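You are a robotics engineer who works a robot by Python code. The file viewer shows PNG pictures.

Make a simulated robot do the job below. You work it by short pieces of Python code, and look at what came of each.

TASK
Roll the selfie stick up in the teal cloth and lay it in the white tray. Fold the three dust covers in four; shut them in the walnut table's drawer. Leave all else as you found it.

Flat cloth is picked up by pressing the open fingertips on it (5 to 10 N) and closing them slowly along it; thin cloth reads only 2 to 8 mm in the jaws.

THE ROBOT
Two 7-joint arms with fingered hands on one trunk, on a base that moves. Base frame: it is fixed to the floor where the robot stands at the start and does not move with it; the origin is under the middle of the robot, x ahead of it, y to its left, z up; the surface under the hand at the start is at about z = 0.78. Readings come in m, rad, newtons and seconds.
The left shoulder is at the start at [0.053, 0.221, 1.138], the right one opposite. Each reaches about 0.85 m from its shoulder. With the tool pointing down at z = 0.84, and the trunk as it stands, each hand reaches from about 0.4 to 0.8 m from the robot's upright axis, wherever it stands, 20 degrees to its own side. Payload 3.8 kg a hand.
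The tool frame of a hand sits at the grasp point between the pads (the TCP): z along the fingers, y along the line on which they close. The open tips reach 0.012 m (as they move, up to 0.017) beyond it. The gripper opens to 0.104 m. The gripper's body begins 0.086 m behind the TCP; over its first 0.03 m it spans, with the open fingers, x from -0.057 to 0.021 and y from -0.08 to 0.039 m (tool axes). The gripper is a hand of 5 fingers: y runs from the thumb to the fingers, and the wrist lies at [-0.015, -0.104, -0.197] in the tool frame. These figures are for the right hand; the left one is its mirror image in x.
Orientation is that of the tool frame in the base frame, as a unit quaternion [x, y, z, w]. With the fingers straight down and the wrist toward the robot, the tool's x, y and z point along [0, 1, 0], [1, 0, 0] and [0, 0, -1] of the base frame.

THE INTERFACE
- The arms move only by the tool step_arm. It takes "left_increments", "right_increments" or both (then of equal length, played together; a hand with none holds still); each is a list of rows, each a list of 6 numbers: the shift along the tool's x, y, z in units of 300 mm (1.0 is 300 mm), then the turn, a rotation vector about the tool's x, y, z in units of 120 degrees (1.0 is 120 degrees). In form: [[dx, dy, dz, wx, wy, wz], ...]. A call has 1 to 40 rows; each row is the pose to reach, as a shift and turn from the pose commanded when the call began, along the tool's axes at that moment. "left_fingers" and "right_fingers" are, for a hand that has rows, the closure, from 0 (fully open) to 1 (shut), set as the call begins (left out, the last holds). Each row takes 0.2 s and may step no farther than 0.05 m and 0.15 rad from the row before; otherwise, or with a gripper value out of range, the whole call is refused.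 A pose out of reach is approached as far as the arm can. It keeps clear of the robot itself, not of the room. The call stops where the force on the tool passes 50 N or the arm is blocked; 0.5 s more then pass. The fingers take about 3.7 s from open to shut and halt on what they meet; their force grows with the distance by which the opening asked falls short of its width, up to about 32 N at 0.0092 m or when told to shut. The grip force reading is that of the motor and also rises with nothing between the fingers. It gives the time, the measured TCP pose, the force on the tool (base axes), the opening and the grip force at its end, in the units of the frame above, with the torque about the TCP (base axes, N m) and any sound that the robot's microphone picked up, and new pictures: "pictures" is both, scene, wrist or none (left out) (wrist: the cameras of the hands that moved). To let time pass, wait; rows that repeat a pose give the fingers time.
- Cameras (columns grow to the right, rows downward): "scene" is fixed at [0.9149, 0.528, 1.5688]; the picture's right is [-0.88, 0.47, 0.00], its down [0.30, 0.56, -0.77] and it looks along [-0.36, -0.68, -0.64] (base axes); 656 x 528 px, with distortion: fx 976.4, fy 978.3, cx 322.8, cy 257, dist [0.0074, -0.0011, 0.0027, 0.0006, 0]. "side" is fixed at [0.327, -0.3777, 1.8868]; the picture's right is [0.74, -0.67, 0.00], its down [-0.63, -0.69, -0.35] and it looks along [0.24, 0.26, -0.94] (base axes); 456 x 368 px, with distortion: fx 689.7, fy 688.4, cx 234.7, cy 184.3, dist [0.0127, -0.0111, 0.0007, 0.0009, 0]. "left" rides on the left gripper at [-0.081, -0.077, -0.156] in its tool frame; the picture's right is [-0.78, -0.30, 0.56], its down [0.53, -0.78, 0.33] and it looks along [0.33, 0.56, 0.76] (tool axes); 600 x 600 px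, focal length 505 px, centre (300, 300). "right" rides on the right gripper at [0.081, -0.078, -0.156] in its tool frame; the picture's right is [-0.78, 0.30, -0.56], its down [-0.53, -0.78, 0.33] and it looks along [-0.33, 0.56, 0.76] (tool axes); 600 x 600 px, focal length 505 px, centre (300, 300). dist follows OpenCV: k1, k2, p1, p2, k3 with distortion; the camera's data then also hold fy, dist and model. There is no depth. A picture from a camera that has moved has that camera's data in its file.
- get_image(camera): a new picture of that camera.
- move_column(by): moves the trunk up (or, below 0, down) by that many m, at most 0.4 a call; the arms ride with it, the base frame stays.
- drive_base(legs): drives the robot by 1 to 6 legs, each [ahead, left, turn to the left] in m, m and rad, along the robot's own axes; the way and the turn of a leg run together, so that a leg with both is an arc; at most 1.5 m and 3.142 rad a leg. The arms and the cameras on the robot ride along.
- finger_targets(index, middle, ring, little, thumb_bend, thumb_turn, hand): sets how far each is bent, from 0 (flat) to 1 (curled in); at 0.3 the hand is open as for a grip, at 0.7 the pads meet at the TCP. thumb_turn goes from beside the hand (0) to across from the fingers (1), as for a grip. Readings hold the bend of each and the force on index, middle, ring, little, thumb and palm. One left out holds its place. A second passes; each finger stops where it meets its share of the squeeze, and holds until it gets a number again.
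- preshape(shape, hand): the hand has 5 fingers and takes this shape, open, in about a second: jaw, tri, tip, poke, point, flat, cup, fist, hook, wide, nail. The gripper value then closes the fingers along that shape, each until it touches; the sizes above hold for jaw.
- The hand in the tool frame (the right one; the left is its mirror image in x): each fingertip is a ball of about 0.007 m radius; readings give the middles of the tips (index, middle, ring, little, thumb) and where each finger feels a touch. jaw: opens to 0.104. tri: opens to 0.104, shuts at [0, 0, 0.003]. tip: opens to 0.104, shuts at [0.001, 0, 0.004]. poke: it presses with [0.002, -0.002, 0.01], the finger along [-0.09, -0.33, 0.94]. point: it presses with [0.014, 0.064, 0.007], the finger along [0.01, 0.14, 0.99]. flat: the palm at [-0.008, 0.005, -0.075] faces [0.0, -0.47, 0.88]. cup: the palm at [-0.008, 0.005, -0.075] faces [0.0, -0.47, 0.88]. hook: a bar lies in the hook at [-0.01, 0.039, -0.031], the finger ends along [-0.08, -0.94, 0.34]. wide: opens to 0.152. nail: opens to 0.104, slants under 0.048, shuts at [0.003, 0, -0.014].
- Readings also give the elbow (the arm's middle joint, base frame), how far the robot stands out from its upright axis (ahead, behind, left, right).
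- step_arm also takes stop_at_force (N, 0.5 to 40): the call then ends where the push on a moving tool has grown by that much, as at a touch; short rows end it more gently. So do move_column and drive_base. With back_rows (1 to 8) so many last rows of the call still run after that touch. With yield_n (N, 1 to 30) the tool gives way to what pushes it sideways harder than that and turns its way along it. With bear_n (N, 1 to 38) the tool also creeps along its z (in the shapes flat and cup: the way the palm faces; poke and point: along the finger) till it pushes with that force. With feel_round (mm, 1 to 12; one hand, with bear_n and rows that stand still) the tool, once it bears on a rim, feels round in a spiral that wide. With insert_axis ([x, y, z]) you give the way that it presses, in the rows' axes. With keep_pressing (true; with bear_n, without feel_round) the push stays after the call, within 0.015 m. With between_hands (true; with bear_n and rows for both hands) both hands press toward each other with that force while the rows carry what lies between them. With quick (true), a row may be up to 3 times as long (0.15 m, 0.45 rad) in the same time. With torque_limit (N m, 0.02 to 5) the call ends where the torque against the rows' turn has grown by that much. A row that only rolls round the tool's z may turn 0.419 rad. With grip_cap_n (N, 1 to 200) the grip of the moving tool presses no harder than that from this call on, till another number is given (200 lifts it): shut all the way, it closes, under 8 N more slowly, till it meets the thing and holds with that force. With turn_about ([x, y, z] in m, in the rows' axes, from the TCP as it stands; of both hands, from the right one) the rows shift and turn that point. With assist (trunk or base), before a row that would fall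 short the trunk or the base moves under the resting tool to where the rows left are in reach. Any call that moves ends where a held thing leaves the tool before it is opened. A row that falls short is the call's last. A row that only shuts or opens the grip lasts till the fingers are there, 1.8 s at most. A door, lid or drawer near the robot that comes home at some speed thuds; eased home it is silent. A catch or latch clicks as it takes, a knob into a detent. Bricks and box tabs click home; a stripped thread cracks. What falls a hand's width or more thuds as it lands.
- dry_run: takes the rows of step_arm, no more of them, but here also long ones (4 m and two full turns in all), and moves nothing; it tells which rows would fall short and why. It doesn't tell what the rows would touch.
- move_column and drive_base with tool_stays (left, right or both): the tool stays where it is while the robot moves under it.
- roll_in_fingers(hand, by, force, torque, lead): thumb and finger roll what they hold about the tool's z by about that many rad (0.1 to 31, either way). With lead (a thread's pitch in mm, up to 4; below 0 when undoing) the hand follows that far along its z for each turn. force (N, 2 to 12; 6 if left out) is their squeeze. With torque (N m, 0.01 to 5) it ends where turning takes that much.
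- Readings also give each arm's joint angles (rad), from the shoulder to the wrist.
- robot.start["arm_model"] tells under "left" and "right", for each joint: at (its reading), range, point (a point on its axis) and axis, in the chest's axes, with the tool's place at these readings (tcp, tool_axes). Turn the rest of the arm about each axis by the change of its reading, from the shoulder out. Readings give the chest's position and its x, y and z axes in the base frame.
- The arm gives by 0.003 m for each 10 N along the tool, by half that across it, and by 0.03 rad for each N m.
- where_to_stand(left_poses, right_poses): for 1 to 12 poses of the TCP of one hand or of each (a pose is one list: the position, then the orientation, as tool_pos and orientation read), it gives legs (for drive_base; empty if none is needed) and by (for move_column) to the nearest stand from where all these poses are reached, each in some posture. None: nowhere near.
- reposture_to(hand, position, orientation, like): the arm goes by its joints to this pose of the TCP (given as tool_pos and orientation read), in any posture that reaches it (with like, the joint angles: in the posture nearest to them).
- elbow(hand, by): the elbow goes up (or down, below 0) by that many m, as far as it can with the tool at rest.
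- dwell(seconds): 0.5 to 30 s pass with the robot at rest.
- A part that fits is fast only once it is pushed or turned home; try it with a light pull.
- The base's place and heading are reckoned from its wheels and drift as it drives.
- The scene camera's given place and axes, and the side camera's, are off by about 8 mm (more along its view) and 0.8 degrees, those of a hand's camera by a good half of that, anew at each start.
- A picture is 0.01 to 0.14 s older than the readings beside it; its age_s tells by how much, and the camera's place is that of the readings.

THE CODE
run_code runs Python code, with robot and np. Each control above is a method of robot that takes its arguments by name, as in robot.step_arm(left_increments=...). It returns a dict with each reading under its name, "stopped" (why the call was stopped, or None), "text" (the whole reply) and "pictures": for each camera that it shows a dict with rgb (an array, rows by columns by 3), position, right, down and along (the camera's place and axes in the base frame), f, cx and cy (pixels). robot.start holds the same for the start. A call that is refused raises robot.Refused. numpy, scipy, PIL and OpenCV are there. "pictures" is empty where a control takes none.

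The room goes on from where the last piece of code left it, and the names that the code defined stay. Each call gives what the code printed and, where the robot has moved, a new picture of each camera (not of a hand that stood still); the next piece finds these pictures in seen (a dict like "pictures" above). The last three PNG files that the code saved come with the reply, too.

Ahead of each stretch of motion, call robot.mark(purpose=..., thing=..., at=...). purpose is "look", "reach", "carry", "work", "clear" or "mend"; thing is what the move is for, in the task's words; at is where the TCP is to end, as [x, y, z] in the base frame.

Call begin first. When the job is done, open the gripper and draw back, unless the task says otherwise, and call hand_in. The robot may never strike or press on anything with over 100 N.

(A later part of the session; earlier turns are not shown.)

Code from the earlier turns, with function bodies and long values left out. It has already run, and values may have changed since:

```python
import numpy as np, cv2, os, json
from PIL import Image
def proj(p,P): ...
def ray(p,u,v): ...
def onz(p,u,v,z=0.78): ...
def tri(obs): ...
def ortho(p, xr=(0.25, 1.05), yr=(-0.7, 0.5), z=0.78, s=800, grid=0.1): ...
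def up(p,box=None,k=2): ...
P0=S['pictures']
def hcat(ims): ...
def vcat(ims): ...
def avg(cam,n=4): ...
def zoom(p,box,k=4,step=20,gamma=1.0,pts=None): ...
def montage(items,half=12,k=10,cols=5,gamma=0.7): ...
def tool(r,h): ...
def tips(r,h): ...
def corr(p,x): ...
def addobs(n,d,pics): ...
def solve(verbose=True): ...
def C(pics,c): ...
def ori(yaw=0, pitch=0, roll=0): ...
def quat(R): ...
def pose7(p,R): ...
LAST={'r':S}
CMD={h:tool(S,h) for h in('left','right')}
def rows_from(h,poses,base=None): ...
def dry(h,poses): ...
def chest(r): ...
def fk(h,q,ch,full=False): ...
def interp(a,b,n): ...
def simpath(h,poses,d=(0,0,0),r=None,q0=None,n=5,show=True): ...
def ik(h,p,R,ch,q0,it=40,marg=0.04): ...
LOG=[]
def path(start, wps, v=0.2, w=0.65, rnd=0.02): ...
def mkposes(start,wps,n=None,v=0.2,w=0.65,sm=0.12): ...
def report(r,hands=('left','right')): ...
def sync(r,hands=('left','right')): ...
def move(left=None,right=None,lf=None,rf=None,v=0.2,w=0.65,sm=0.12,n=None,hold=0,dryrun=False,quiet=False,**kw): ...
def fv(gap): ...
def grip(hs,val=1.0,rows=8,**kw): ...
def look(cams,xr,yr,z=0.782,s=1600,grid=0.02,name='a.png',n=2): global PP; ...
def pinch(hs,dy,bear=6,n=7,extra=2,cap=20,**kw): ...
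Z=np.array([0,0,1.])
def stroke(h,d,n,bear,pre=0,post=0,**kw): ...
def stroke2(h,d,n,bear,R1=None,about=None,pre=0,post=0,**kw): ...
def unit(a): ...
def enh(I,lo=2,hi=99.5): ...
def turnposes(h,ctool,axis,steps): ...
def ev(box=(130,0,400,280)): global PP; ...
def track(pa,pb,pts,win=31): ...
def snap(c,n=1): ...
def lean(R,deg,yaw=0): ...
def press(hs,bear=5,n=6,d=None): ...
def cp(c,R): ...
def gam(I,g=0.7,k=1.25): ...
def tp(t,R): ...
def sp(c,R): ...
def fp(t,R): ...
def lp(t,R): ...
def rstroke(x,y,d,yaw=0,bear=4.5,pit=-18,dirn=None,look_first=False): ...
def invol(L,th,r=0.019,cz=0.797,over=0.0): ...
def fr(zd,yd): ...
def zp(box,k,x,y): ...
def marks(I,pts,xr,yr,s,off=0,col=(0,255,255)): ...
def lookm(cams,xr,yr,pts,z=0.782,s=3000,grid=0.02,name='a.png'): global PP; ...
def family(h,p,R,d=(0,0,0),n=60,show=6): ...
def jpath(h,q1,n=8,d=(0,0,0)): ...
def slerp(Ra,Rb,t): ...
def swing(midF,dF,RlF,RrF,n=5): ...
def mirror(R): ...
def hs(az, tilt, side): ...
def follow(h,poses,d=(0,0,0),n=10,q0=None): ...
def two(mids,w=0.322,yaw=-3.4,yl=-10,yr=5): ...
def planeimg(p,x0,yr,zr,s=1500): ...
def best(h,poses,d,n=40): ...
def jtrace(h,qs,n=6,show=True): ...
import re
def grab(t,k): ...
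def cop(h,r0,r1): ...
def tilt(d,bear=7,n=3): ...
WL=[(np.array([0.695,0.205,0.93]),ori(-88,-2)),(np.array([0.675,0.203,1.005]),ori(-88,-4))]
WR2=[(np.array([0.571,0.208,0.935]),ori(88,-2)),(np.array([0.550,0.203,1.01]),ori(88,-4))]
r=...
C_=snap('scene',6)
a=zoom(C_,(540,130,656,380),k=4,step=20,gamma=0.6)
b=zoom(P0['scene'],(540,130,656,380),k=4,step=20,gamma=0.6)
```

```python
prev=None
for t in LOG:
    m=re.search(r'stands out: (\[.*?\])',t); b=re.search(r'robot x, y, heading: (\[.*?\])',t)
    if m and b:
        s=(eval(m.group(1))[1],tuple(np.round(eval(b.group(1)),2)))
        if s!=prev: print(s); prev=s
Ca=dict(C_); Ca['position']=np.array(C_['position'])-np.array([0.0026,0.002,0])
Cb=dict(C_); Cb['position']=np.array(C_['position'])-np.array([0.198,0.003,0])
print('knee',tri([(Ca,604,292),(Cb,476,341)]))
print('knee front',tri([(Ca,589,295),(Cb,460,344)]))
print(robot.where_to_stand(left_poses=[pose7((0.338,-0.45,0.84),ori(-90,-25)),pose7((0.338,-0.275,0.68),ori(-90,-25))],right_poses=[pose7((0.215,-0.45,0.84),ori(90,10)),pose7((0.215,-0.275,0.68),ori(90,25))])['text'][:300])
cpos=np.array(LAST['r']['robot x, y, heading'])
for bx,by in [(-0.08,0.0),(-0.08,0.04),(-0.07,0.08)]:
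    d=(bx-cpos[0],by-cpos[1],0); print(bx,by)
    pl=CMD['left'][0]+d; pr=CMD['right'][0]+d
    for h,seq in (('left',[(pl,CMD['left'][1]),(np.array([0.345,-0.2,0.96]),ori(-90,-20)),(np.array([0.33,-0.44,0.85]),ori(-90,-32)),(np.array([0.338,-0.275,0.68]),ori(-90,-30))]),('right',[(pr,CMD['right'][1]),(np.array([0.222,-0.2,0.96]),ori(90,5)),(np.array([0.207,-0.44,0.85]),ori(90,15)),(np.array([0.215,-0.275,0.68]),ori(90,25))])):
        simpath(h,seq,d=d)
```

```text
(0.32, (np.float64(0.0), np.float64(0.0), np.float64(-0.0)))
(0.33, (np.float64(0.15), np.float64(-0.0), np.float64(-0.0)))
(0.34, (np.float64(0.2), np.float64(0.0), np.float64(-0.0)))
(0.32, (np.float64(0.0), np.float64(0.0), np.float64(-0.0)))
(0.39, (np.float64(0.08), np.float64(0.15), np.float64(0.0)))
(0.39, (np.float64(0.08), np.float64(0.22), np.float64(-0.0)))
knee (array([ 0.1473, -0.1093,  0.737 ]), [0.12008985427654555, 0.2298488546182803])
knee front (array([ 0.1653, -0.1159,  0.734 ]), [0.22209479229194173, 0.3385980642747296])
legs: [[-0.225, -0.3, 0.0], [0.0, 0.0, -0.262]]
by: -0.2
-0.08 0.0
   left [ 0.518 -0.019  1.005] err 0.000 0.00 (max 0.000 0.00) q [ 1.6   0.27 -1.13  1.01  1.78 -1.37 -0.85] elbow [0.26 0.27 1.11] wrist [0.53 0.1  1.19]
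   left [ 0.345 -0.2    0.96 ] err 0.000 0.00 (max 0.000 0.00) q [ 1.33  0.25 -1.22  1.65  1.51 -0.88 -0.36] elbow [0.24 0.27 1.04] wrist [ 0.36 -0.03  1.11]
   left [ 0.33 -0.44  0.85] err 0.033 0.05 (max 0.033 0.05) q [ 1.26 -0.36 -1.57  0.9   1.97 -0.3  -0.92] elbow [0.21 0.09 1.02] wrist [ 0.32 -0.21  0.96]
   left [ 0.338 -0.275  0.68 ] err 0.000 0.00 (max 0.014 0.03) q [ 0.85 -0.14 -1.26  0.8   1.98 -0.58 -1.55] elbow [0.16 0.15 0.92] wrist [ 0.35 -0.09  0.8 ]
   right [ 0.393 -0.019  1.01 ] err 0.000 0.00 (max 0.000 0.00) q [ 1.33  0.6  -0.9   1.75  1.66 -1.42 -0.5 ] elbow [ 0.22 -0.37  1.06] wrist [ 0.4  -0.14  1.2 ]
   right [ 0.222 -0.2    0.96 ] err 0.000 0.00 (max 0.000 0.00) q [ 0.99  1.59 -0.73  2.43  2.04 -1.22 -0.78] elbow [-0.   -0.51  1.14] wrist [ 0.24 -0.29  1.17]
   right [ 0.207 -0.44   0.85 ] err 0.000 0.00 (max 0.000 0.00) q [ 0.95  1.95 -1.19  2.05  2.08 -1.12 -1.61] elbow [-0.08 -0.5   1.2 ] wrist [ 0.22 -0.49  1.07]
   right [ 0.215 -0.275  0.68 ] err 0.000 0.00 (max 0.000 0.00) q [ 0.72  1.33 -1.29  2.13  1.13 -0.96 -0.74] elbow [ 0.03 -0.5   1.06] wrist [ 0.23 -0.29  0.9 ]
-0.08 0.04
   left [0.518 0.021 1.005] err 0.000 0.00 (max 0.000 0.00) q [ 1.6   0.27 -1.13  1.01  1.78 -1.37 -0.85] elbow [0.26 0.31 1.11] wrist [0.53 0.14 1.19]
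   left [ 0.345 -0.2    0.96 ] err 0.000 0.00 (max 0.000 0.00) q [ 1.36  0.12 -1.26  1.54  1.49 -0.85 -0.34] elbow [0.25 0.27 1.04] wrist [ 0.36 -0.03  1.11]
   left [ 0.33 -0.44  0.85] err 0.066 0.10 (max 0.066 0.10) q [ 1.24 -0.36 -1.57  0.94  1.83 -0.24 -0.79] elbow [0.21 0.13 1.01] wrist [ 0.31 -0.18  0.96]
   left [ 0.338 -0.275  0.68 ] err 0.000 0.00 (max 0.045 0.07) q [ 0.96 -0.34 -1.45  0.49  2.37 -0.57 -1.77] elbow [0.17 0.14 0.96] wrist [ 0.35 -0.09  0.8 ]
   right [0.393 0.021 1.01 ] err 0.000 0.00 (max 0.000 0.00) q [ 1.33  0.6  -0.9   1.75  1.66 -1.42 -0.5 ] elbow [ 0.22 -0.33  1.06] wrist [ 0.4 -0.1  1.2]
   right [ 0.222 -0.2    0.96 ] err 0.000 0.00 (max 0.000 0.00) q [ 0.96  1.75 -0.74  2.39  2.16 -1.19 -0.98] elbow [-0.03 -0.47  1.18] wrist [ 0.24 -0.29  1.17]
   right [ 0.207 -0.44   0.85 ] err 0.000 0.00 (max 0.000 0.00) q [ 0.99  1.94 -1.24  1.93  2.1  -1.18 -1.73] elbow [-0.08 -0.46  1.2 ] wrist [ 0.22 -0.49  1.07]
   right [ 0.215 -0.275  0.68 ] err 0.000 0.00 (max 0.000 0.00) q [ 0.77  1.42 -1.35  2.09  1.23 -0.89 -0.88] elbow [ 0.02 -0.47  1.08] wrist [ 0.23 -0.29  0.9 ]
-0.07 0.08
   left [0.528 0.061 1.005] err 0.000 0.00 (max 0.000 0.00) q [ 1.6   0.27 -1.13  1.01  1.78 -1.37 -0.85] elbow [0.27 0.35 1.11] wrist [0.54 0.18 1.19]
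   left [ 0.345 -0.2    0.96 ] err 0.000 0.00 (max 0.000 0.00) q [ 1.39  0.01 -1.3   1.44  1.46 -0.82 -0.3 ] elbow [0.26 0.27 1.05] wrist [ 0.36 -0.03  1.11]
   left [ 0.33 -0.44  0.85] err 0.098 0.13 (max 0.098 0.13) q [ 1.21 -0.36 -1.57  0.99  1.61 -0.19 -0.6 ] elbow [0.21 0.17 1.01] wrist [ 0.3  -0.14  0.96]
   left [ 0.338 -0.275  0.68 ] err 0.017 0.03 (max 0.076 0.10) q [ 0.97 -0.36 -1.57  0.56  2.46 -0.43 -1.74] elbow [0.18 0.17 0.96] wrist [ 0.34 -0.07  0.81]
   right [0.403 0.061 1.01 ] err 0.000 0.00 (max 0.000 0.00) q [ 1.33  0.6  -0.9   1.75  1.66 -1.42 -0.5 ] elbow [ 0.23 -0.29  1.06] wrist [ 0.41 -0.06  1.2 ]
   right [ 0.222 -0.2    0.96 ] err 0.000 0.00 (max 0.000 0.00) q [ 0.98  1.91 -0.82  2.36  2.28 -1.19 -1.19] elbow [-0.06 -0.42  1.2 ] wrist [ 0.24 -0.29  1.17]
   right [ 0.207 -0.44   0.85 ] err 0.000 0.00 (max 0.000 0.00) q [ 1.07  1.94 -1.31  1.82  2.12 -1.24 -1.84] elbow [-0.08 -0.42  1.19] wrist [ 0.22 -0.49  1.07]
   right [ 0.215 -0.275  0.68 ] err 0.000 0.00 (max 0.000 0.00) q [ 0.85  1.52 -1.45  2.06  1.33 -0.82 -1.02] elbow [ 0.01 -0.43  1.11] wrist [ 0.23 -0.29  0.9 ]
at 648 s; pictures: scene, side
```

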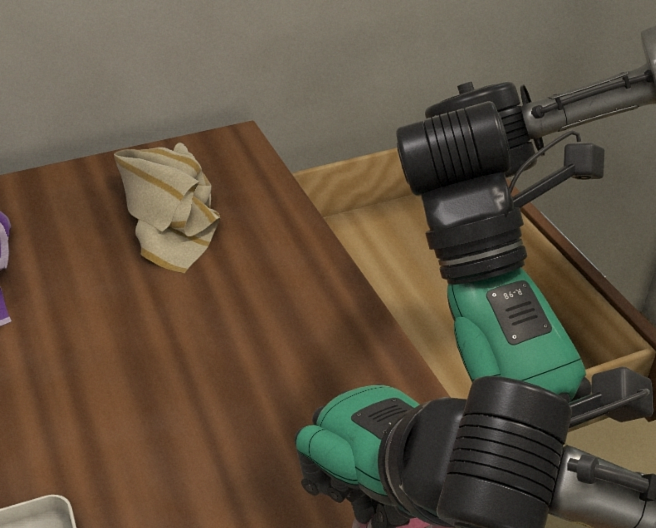

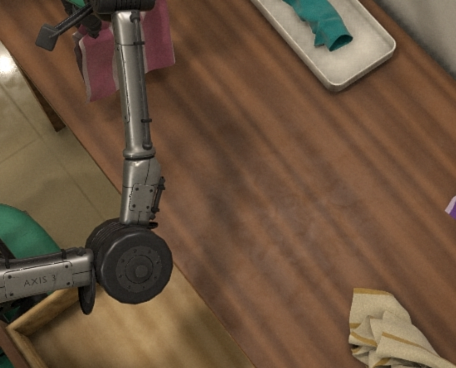

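```python
robot.mark(purpose="carry",thing="pink dust cover, folded in four",at=[0.338,-0.24,0.68])
r=robot.drive_base(legs=[[-0.123,0.0,0.0],[0.0,-0.2,-0.30]]); LAST['r']=r; sync(r); report(r); print(r['robot x, y, heading'],r['stands out'])
```

```text
t=651.3 stopped: None []
  left [ 0.4972 -0.1654  1.0008] ypr [-104.9   -3.8    0. ] F [-1.3, 0.0, 0.3] gap 0.0 grip 19.7 ff [0.1, 0.1, 0.1, 0.0, 0.1, 0.0] q [ 1.6   0.27 -1.14  1.01  1.78 -1.36 -0.85] elb [0.34 0.19 1.11]
  right [ 0.3773 -0.1283  1.0055] ypr [71.2 -3.8  0.1] F [1.8, -0.4, -0.4] gap 0.0 grip 20.2 ff [0.0, 0.1, 0.0, 0.0, 0.0, 0.0] q [ 1.21  0.51 -0.75  1.75  1.54 -1.54 -0.5 ] elb [ 0.11 -0.39  1.03]
[-0.0717, 0.0282, -0.294] [0.66, 0.39, 0.35, 0.42]
at 652 s; pictures: scene, right, left, side
```

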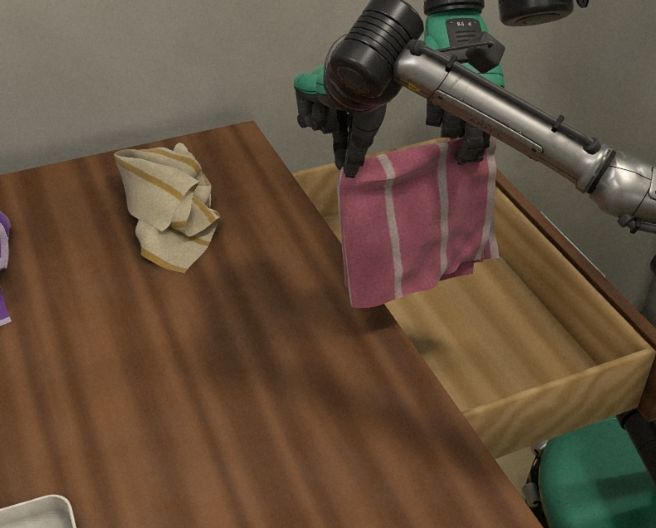

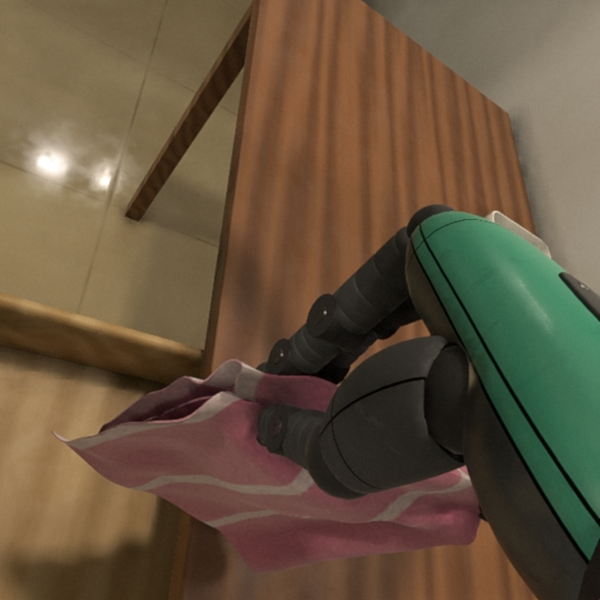

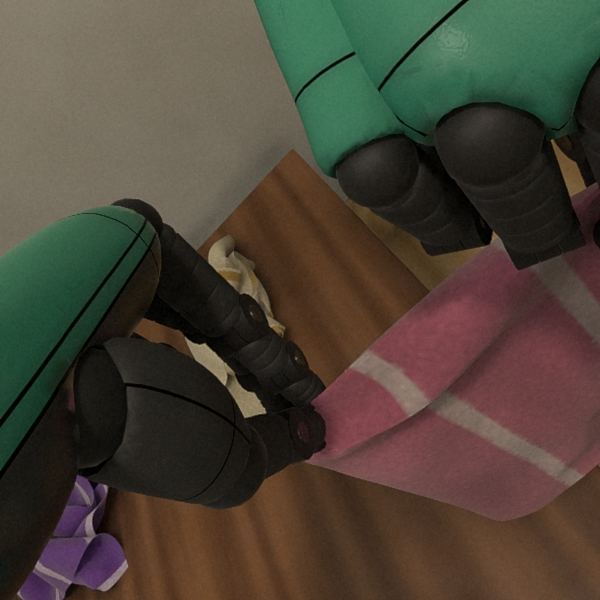

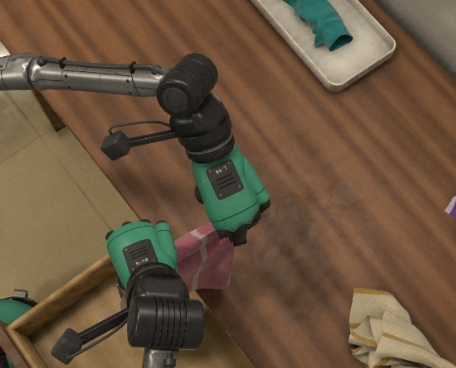

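```python
PP={c:snap(c,2) for c in ['scene','side','right','left']}; C_,S=PP['scene'],PP['side']
TL,TR=tips(LAST['r'],'left'),tips(LAST['r'],'right')
pts=[TL[0],TL[1],TL[4],TR[0],TR[1],TR[4]]
hcat([zoom(C_,(320,110,520,320),k=4.2,step=20,gamma=0.7,pts=[proj(C_,x) for x in pts]),zoom(S,(100,190,280,320),k=4.2,step=20,gamma=0.7,pts=[proj(S,x) for x in pts])]).save('g.png')
print(tri([(C_,352,306),(S,228,288)]))
print('table edge by wrist cams',[onz(PP['right'],*uv,0.781).round(4) for uv in [(260,2),(232,190),(212,350)]],[onz(PP['left'],*uv,0.781).round(4) for uv in [(293,149),(430,287)]])
```

```text
(array([ 0.4737, -0.192 ,  0.7762]), [3.769560704197963, 2.76265170741689])
table edge by wrist cams [array([0.4749, 0.4995, 0.781 ]), array([0.4535, 0.1603, 0.781 ]), array([ 0.4457, -0.0202,  0.781 ])] [array([ 0.4177, -0.5961,  0.781 ]), array([ 0.4279, -0.3108,  0.781 ])]
at 655 s; pictures: g.png
```

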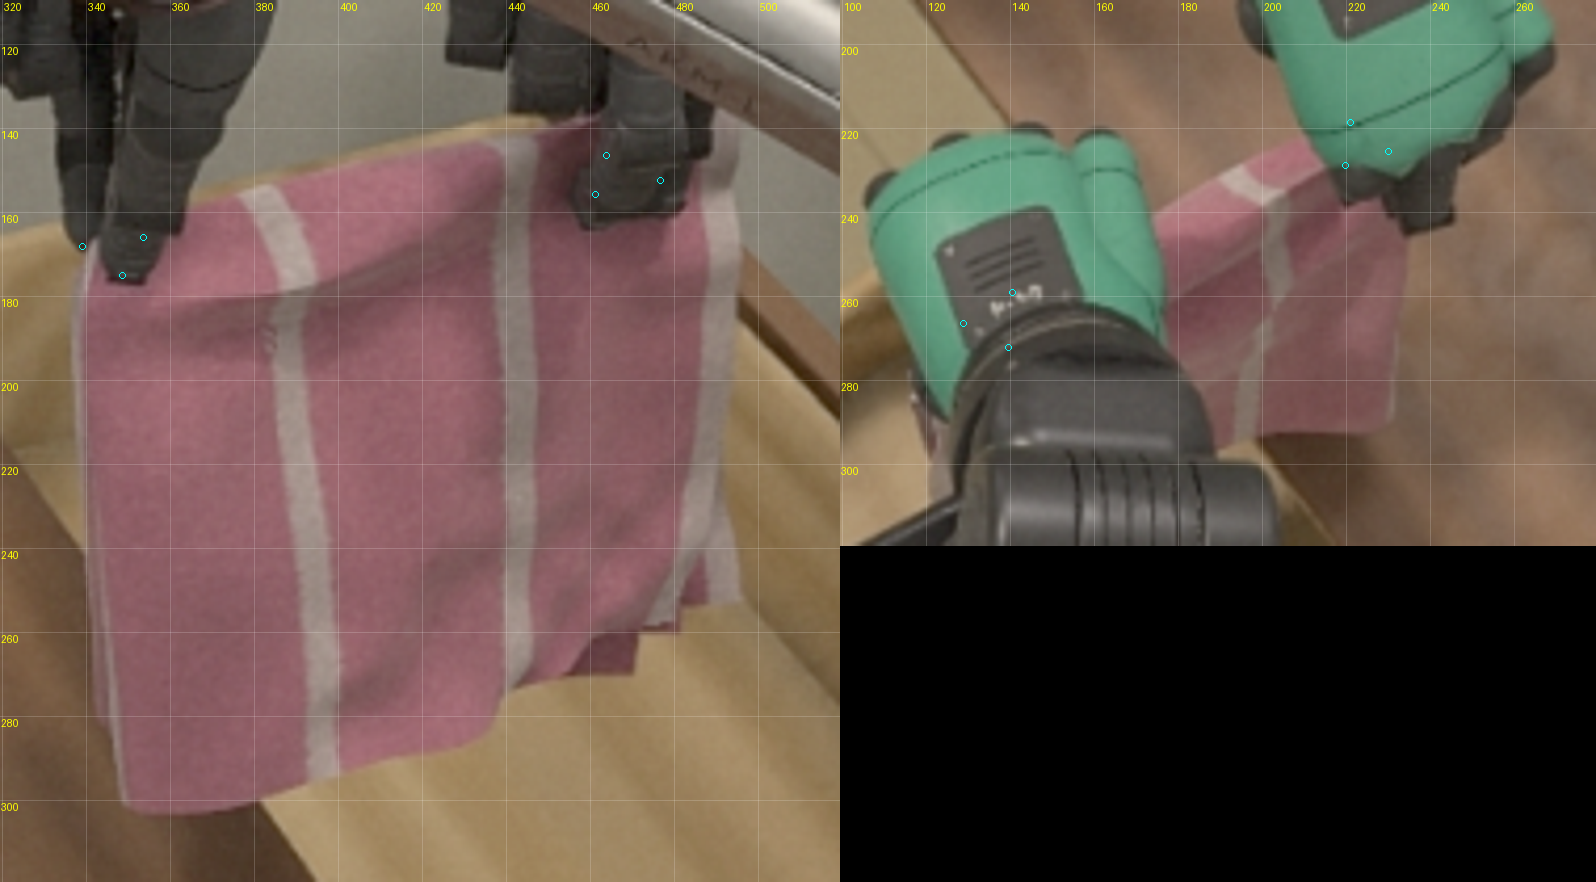

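```python
def spine(seq,w=0.123,yaw=-3.4,x0=0.290):
    WL=[];WR_=[];a=unit(yaw)
    for s_ in seq:
        y,z,ll,lr=s_[:4]; m=np.array([x0+0.061*y,y,z]); v=tuple(s_[4:5])
        WL.append((m+a*w/2-Z*0.004,ori(-90+yaw,-ll))+v); WR_.append((m-a*w/2,ori(90+yaw,lr))+v)
    return WL,WR_
WL,WR2=spine([(-0.27,0.98,12,0),(-0.42,0.89,25,8),(-0.455,0.848,30,12),(-0.43,0.818,30,15,0.1),(-0.34,0.748,32,22,0.1),(-0.275,0.69,34,28,0.08)])
r=move(left=WL,right=WR2,dryrun=True); print(r['text'][:600])
q=simpath('left',[w[:2] for w in WL]); q=simpath('right',[w[:2] for w in WR2])
```

```text
27 rows; every row is in reach
left 
every row is in reach
left fingertips at the last pose, as now bent (base frame): [[0.329, -0.281, 0.684], [0.342, -0.283, 0.682], [0.362, -0.24, 0.739], [0.374, -0.237, 0.741], [0.337, -0.271, 0.677]]
right fingertips at the last pose, as now bent (base frame): [[0.203, -0.272, 0.688], [0.22, -0.271, 0.685], [0.238, -0.246, 0.751], [0.25, -0.246, 0.755], [0.212, -0.284, 0.694]]
   left [ 0.335 -0.274  0.976] err 0.000 0.00 (max 0.000 0.00) q [ 1.49  0.27 -1.28  1.61  1.4  -0.95 -0.06] elbow [0.33 0.19 1.08] wrist [ 0.36 -0.13  1.15]
   left [ 0.326 -0.424  0.886] err 0.000 0.00 (max 0.000 0.00) q [ 1.3  -0.17 -1.33  1.    1.43 -0.56 -0.43] elbow [0.27 0.07 1.03] wrist [ 0.35 -0.25  1.02]
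   left [ 0.324 -0.459  0.844] err 0.000 0.00 (max 0.000 0.00) q [ 1.21 -0.36 -1.27  0.66  1.73 -0.45 -0.92] elbow [0.23 0.03 1.02] wrist [ 0.35 -0.27  0.96]
   left [ 0.325 -0.434  0.814] err 0.000 0.00 (max 0.000 0.00) q [ 1.16 -0.25 -1.33  0.78  1.76 -0.41 -0.93] elbow [0.24 0.06 1.  ] wrist [ 0.35 -0.25  0.93]
   left [ 0.331 -0.344  0.744] err 0.000 0.00 (max 0.000 0.00) q [ 0.92  0.04 -1.24  1.08  1.76 -0.4  -1.11] elbow [0.24 0.15 0.93] wrist [ 0.36 -0.15  0.86]
   left [ 0.335 -0.279  0.686] err 0.000 0.00 (max 0.000 0.00) q [ 0.68  0.13 -1.01  1.1   1.83 -0.53 -1.47] elbow [0.2  0.19 0.89] wrist [ 0.36 -0.08  0.79]
   right [ 0.212 -0.266  0.98 ] err 0.000 0.00 (max 0.000 0.00) q [ 0.97  1.25 -0.62  2.14  2.05 -1.52 -0.97] elbow [-0.07 -0.49  1.08] wrist [ 0.22 -0.37  1.18]
   right [ 0.203 -0.416  0.89 ] err 0.000 0.00 (max 0.000 0.00) q [ 0.82  1.44 -0.71  1.86  1.96 -1.5  -1.45] elbow [-0.12 -0.49  1.11] wrist [ 0.21 -0.49  1.1 ]
   right [ 0.201 -0.451  0.848] err 0.000 0.00 (max 0.000 0.00) q [ 0.8   1.42 -0.78  1.78  1.87 -1.45 -1.55] elbow [-0.11 -0.49  1.1 ] wrist [ 0.21 -0.51  1.06]
   right [ 0.202 -0.426  0.818] err 0.000 0.00 (max 0.000 0.00) q [ 0.79  1.4  -0.84  1.86  1.76 -1.36 -1.46] elbow [-0.11 -0.49  1.09] wrist [ 0.21 -0.48  1.04]
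   right [ 0.208 -0.336  0.748] err 0.000 0.00 (max 0.000 0.00) q [ 0.76  1.2  -1.    2.01  1.38 -1.27 -1.11] elbow [-0.08 -0.48  1.04] wrist [ 0.22 -0.36  0.97]
   right [ 0.212 -0.271  0.69 ] err 0.000 0.00 (max 0.000 0.00) q [ 0.76  0.98 -1.17  1.98  1.06 -1.28 -0.87] elbow [-0.04 -0.45  0.99] wrist [ 0.23 -0.27  0.91]
at 655 s; pictures: scene, side
```

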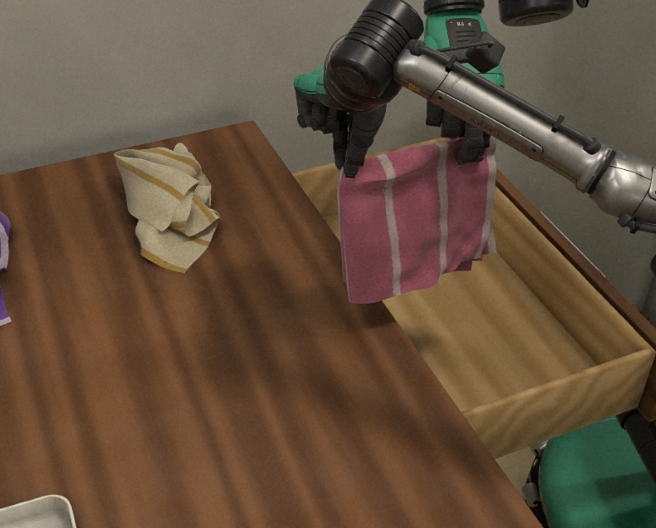

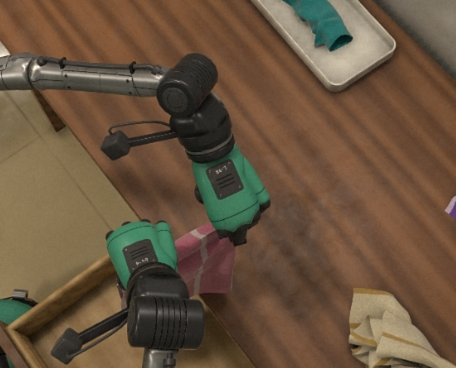

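```python
r=move(left=WL[:3],right=WR2[:3],v=0.14,hold=1)
```

```text
t=658.6 stopped: None []
  left [ 0.3235 -0.4596  0.8443] ypr [-93.3 -29.9   0.1] F [-2.6, -0.3, 0.4] gap 0.0 grip 20.0 ff [0.0, 0.0, 0.0, 0.0, 0.1, 0.0] q [ 1.27 -0.34 -1.42  0.66  1.92 -0.4  -0.94] elb [0.24 0.03 1.03]
  right [ 0.2007 -0.4516  0.8477] ypr [86.4 11.8  0.2] F [3.5, 0.1, -0.4] gap 0.0 grip 19.9 ff [0.1, 0.1, 0.1, 0.0, 0.0, 0.1] q [ 0.45  1.31 -0.34  1.78  1.76 -1.57 -1.52] elb [-0.12 -0.48  1.06]
at 659 s; pictures: scene, right, left, side
```

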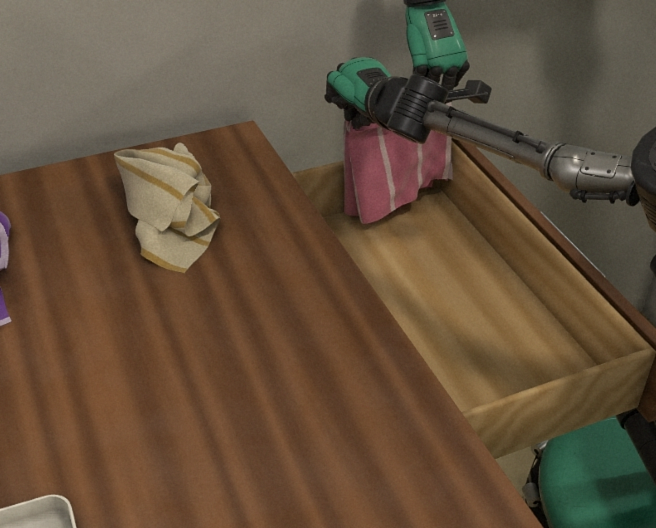

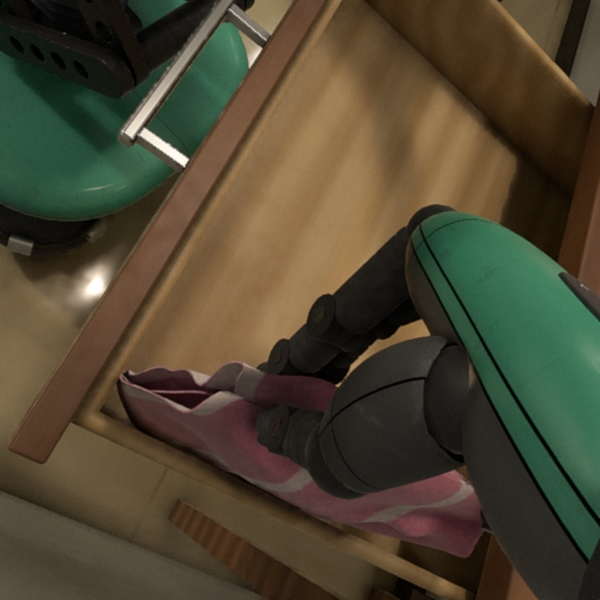

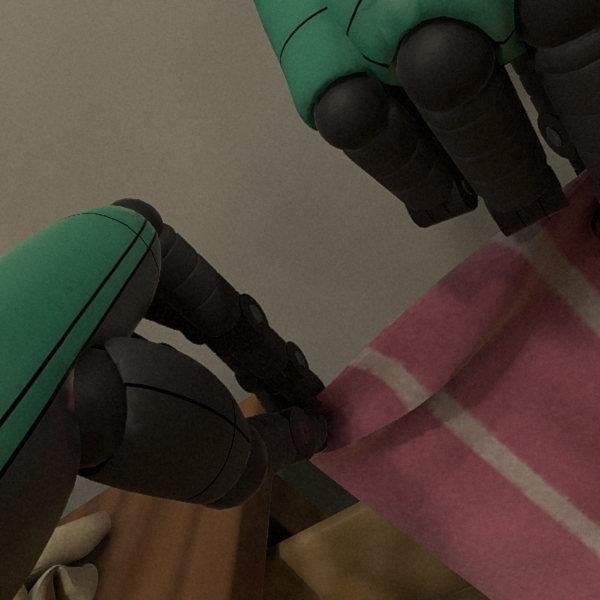

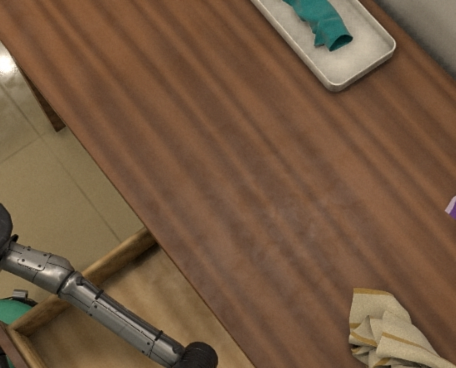

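```python
WL,WR2=spine([(-0.425,0.822,30,15),(-0.335,0.752,32,22),(-0.268,0.685,34,28,0.08)],w=0.121)
r=move(left=WL,right=WR2,v=0.1)
look(['scene','right'],(0.12,0.44),(-0.52,-0.14),z=0.655,s=1900,grid=0.05,name='g.png')
```

```text
t=663.4 stopped: None []
  left [ 0.3334 -0.2721  0.6815] ypr [-93.3 -34.2  -0.2] F [-1.4, -0.5, 0.3] gap 0.0 grip 20.1 ff [0.1, 0.0, 0.0, 0.0, 0.0, 0.0] q [ 0.74  0.18 -1.15  1.11  2.05 -0.46 -1.56] elb [0.22 0.2  0.9 ]
  right [ 0.2128 -0.2648  0.6849] ypr [86.9 27.8  0.2] F [2.7, 0.1, 0.8] gap 0.0 grip 19.8 ff [0.1, 0.0, 0.0, 0.0, 0.0, 0.0] q [ 0.46  0.83 -0.82  1.97  0.91 -1.45 -0.99] elb [-0.06 -0.42  0.94]
at 664 s; pictures: scene, right, left, side, g.png
```

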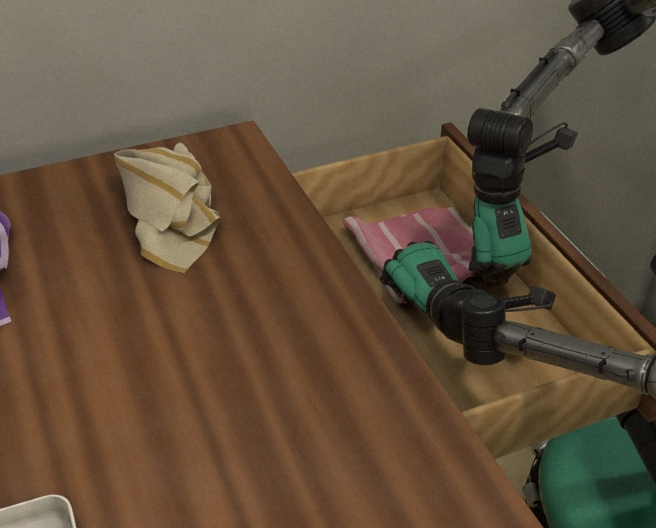

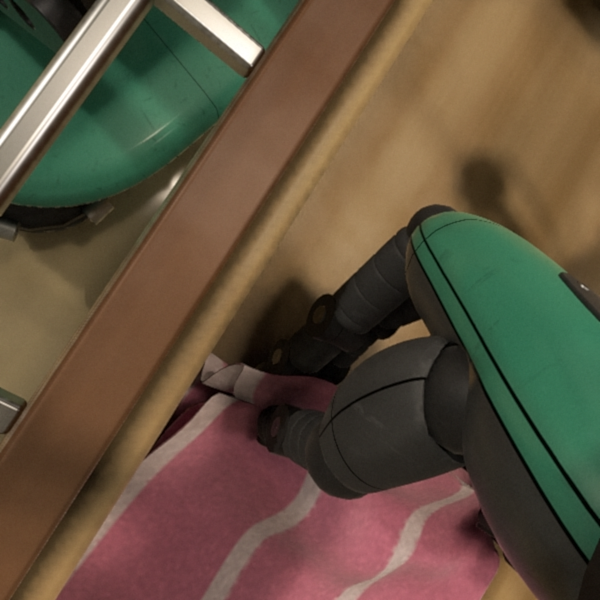

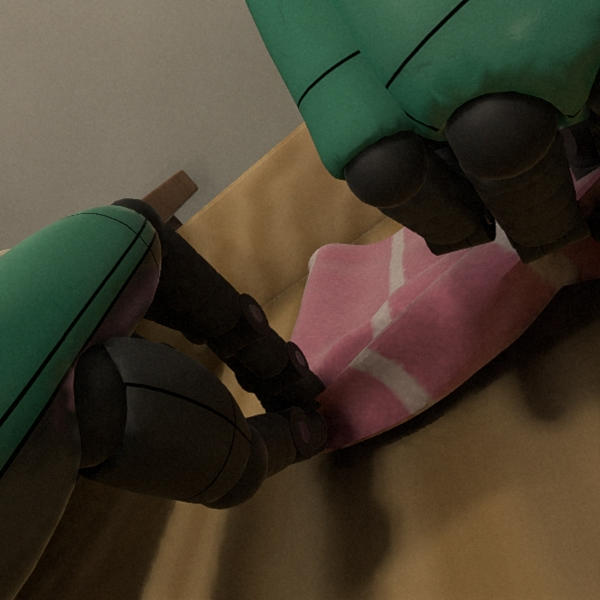

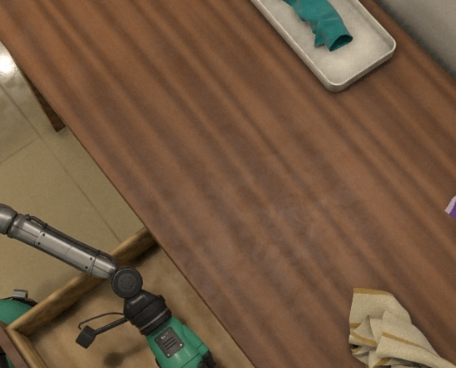

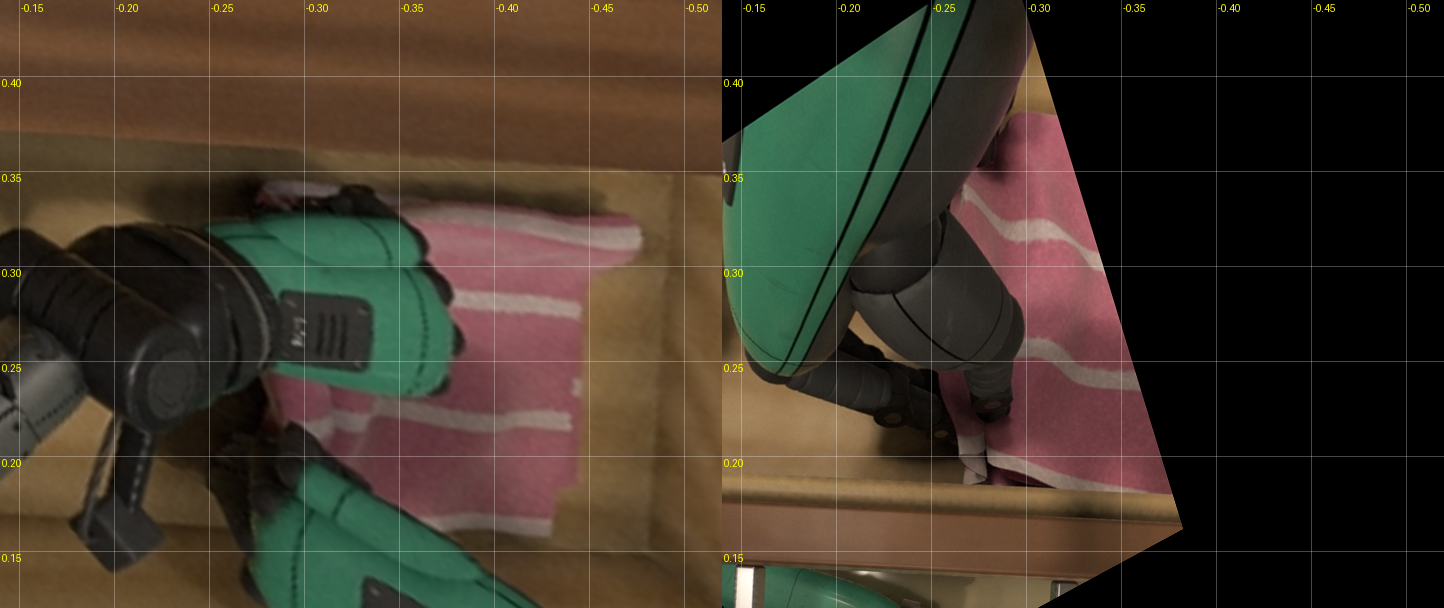

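```python
WL,WR2=spine([(-0.257,0.670,34,30)],w=0.120)
r=move(left=WL,right=WR2,v=0.04,stop_at_force=4)
robot.mark(purpose="clear",thing="pink dust cover, folded in four",at=[0.34,-0.19,0.85])
r=grip(['left','right'],fv(0.026),rows=5)
pl,Rl=CMD['left'];pr,Rr_=CMD['right']
WL=[(pl-0.04*Rl[:,2],Rl,0.08),(np.array([0.345,-0.15,0.82]),ori(-85,-25)),(np.array([0.40,0.0,0.92]),ori(-60,-18))]
WR2=[(pr-0.04*Rr_[:,2],Rr_,0.08),(np.array([0.225,-0.235,0.80]),ori(80,12)),(np.array([0.36,-0.30,0.90]),ori(25,-8))]
r=move(left=WL,right=WR2,dryrun=True)
if 'every row is in reach' in r['text']:
    r=move(left=WL,right=WR2,v=0.18)
    PP={c:snap(c,3) for c in ['scene']}
    zoom(PP['scene'],(310,150,540,340),k=5,step=0,gamma=0.75).save('g.png')
```

```text
t=665.1 stopped: stopped in row 5 (left hand): the force on the tool changed by as much as was asked; the commanded pose now lies on the row's line, as far along as the tool got []
  left [ 0.3331 -0.2645  0.6727] ypr [-93.3 -34.4  -0. ] F [-0.9, -0.1, 2.7] gap 0.0 grip 20.7 ff [0.0, 0.0, 0.1, 0.0, 0.1, 0.0] q [ 0.71  0.18 -1.12  1.09  2.06 -0.48 -1.61] elb [0.21 0.2  0.9 ]
  right [ 0.2135 -0.2552  0.6739] ypr [86.8 29.7 -0. ] F [1.9, 0.2, 1.4] gap 0.0 grip 20.2 ff [0.0, 0.0, 0.0, 0.0, 0.0, 0.0] q [ 0.46  0.79 -0.86  1.95  0.84 -1.46 -0.96] elb [-0.06 -0.41  0.93]
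t=667.2 stopped: None []
  left [ 0.3333 -0.2643  0.6722] ypr [-93.6 -34.1   0.2] F [0.3, -0.1, 3.3] gap 0.0255 grip 0.0 ff [0.0, 0.0, 0.1, 0.0, 3.0, 0.0] q [ 0.72  0.18 -1.13  1.09  2.05 -0.48 -1.6 ] elb [0.21 0.2  0.9 ]
  right [ 0.214  -0.2558  0.6749] ypr [86.6 29.7 -0.2] F [1.3, -1.1, 5.6] gap 0.0258 grip 0.1 ff [2.7, 1.5, 0.0, 0.0, 0.0, 0.0] q [ 0.46  0.79 -0.86  1.95  0.84 -1.45 -0.96] elb [-0.06 -0.41  0.93]
15 rows; every row is in reach
left 
t=670.6 stopped: None []
  left [ 0.4004 -0.0023  0.9204] ypr [-60.2 -17.7   0.2] F [0.2, -0.5, 0.2] gap 0.0258 grip 0.1 ff [0.0, 0.0, 0.0, 0.0, 0.0, 0.0] q [ 1.17  1.27 -1.2   2.31  0.98 -0.65  0.44] elb [0.22 0.45 1.09]
  right [ 0.3602 -0.3     0.8993] ypr [24.6 -7.8 -0.3] F [0.4, 0.0, -0.6] gap 0.0238 grip 0.1 ff [0.0, 0.1, 0.0, 0.0, 0.0, 0.0] q [ 0.51  0.82 -0.27  2.04  1.09 -1.24 -0.15] elb [-0.05 -0.43  0.96]
at 671 s; pictures: scene, right, left, side, g.png
```

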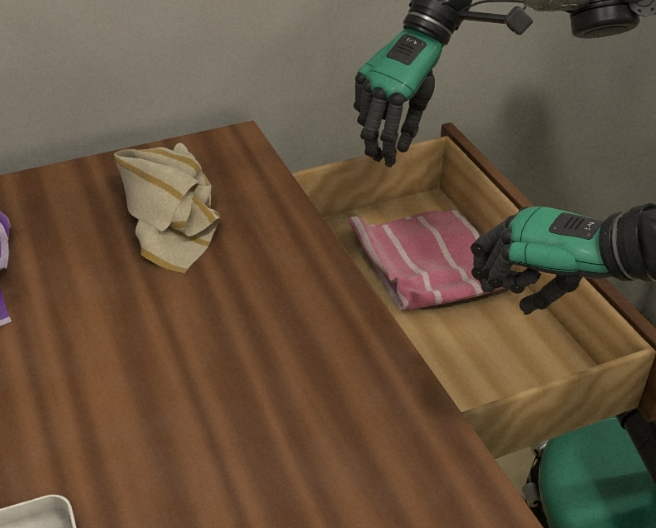

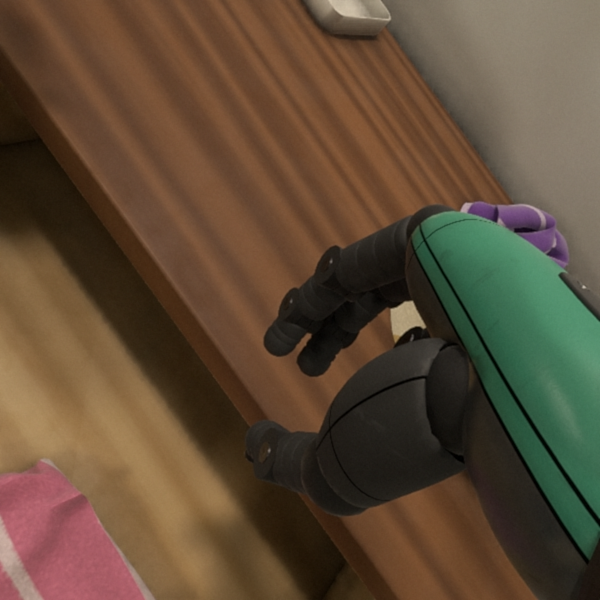

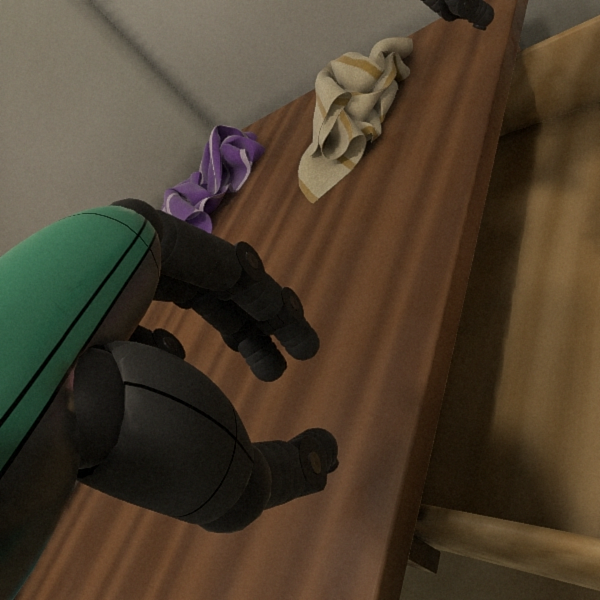

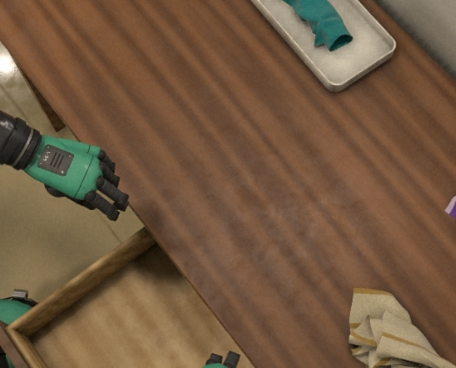

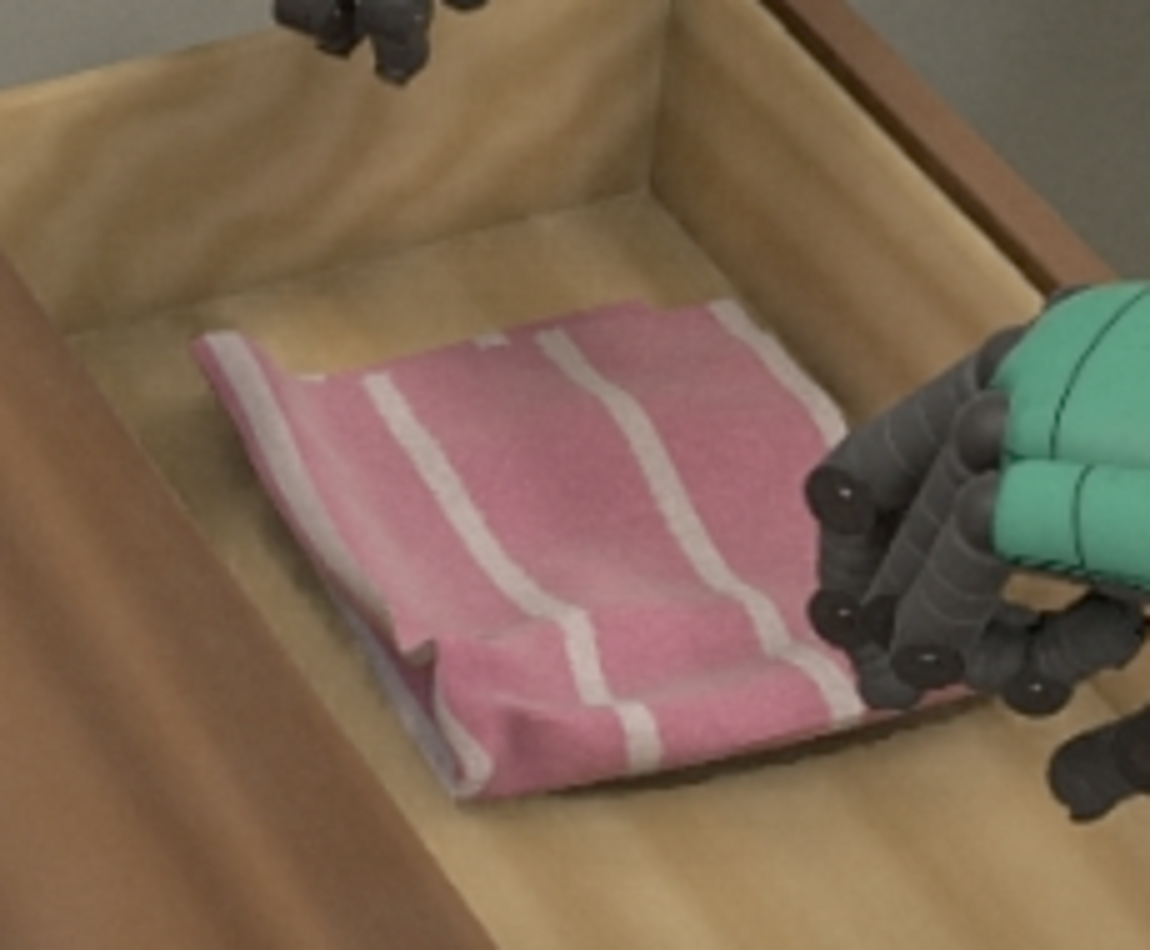

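```python
PP={c:snap(c,4 if c!='left' else 1) for c in ['scene','side','left']}
hcat([zoom(PP['scene'],(100,130,235,285),k=5,step=0,gamma=0.75),zoom(PP['left'],(285,25,425,215),k=4.5,step=0,gamma=0.6)]).save('g.png')
hcat([zoom(P0['right'],(200,195,420,410),k=3.5,step=0,gamma=0.75),ortho(PP['side'],(0.50,0.74),(-0.52,-0.28),z=0.783,s=3000,grid=0.02)]).save('h.png')
```

```text
at 671 s; pictures: g.png, h.png
```

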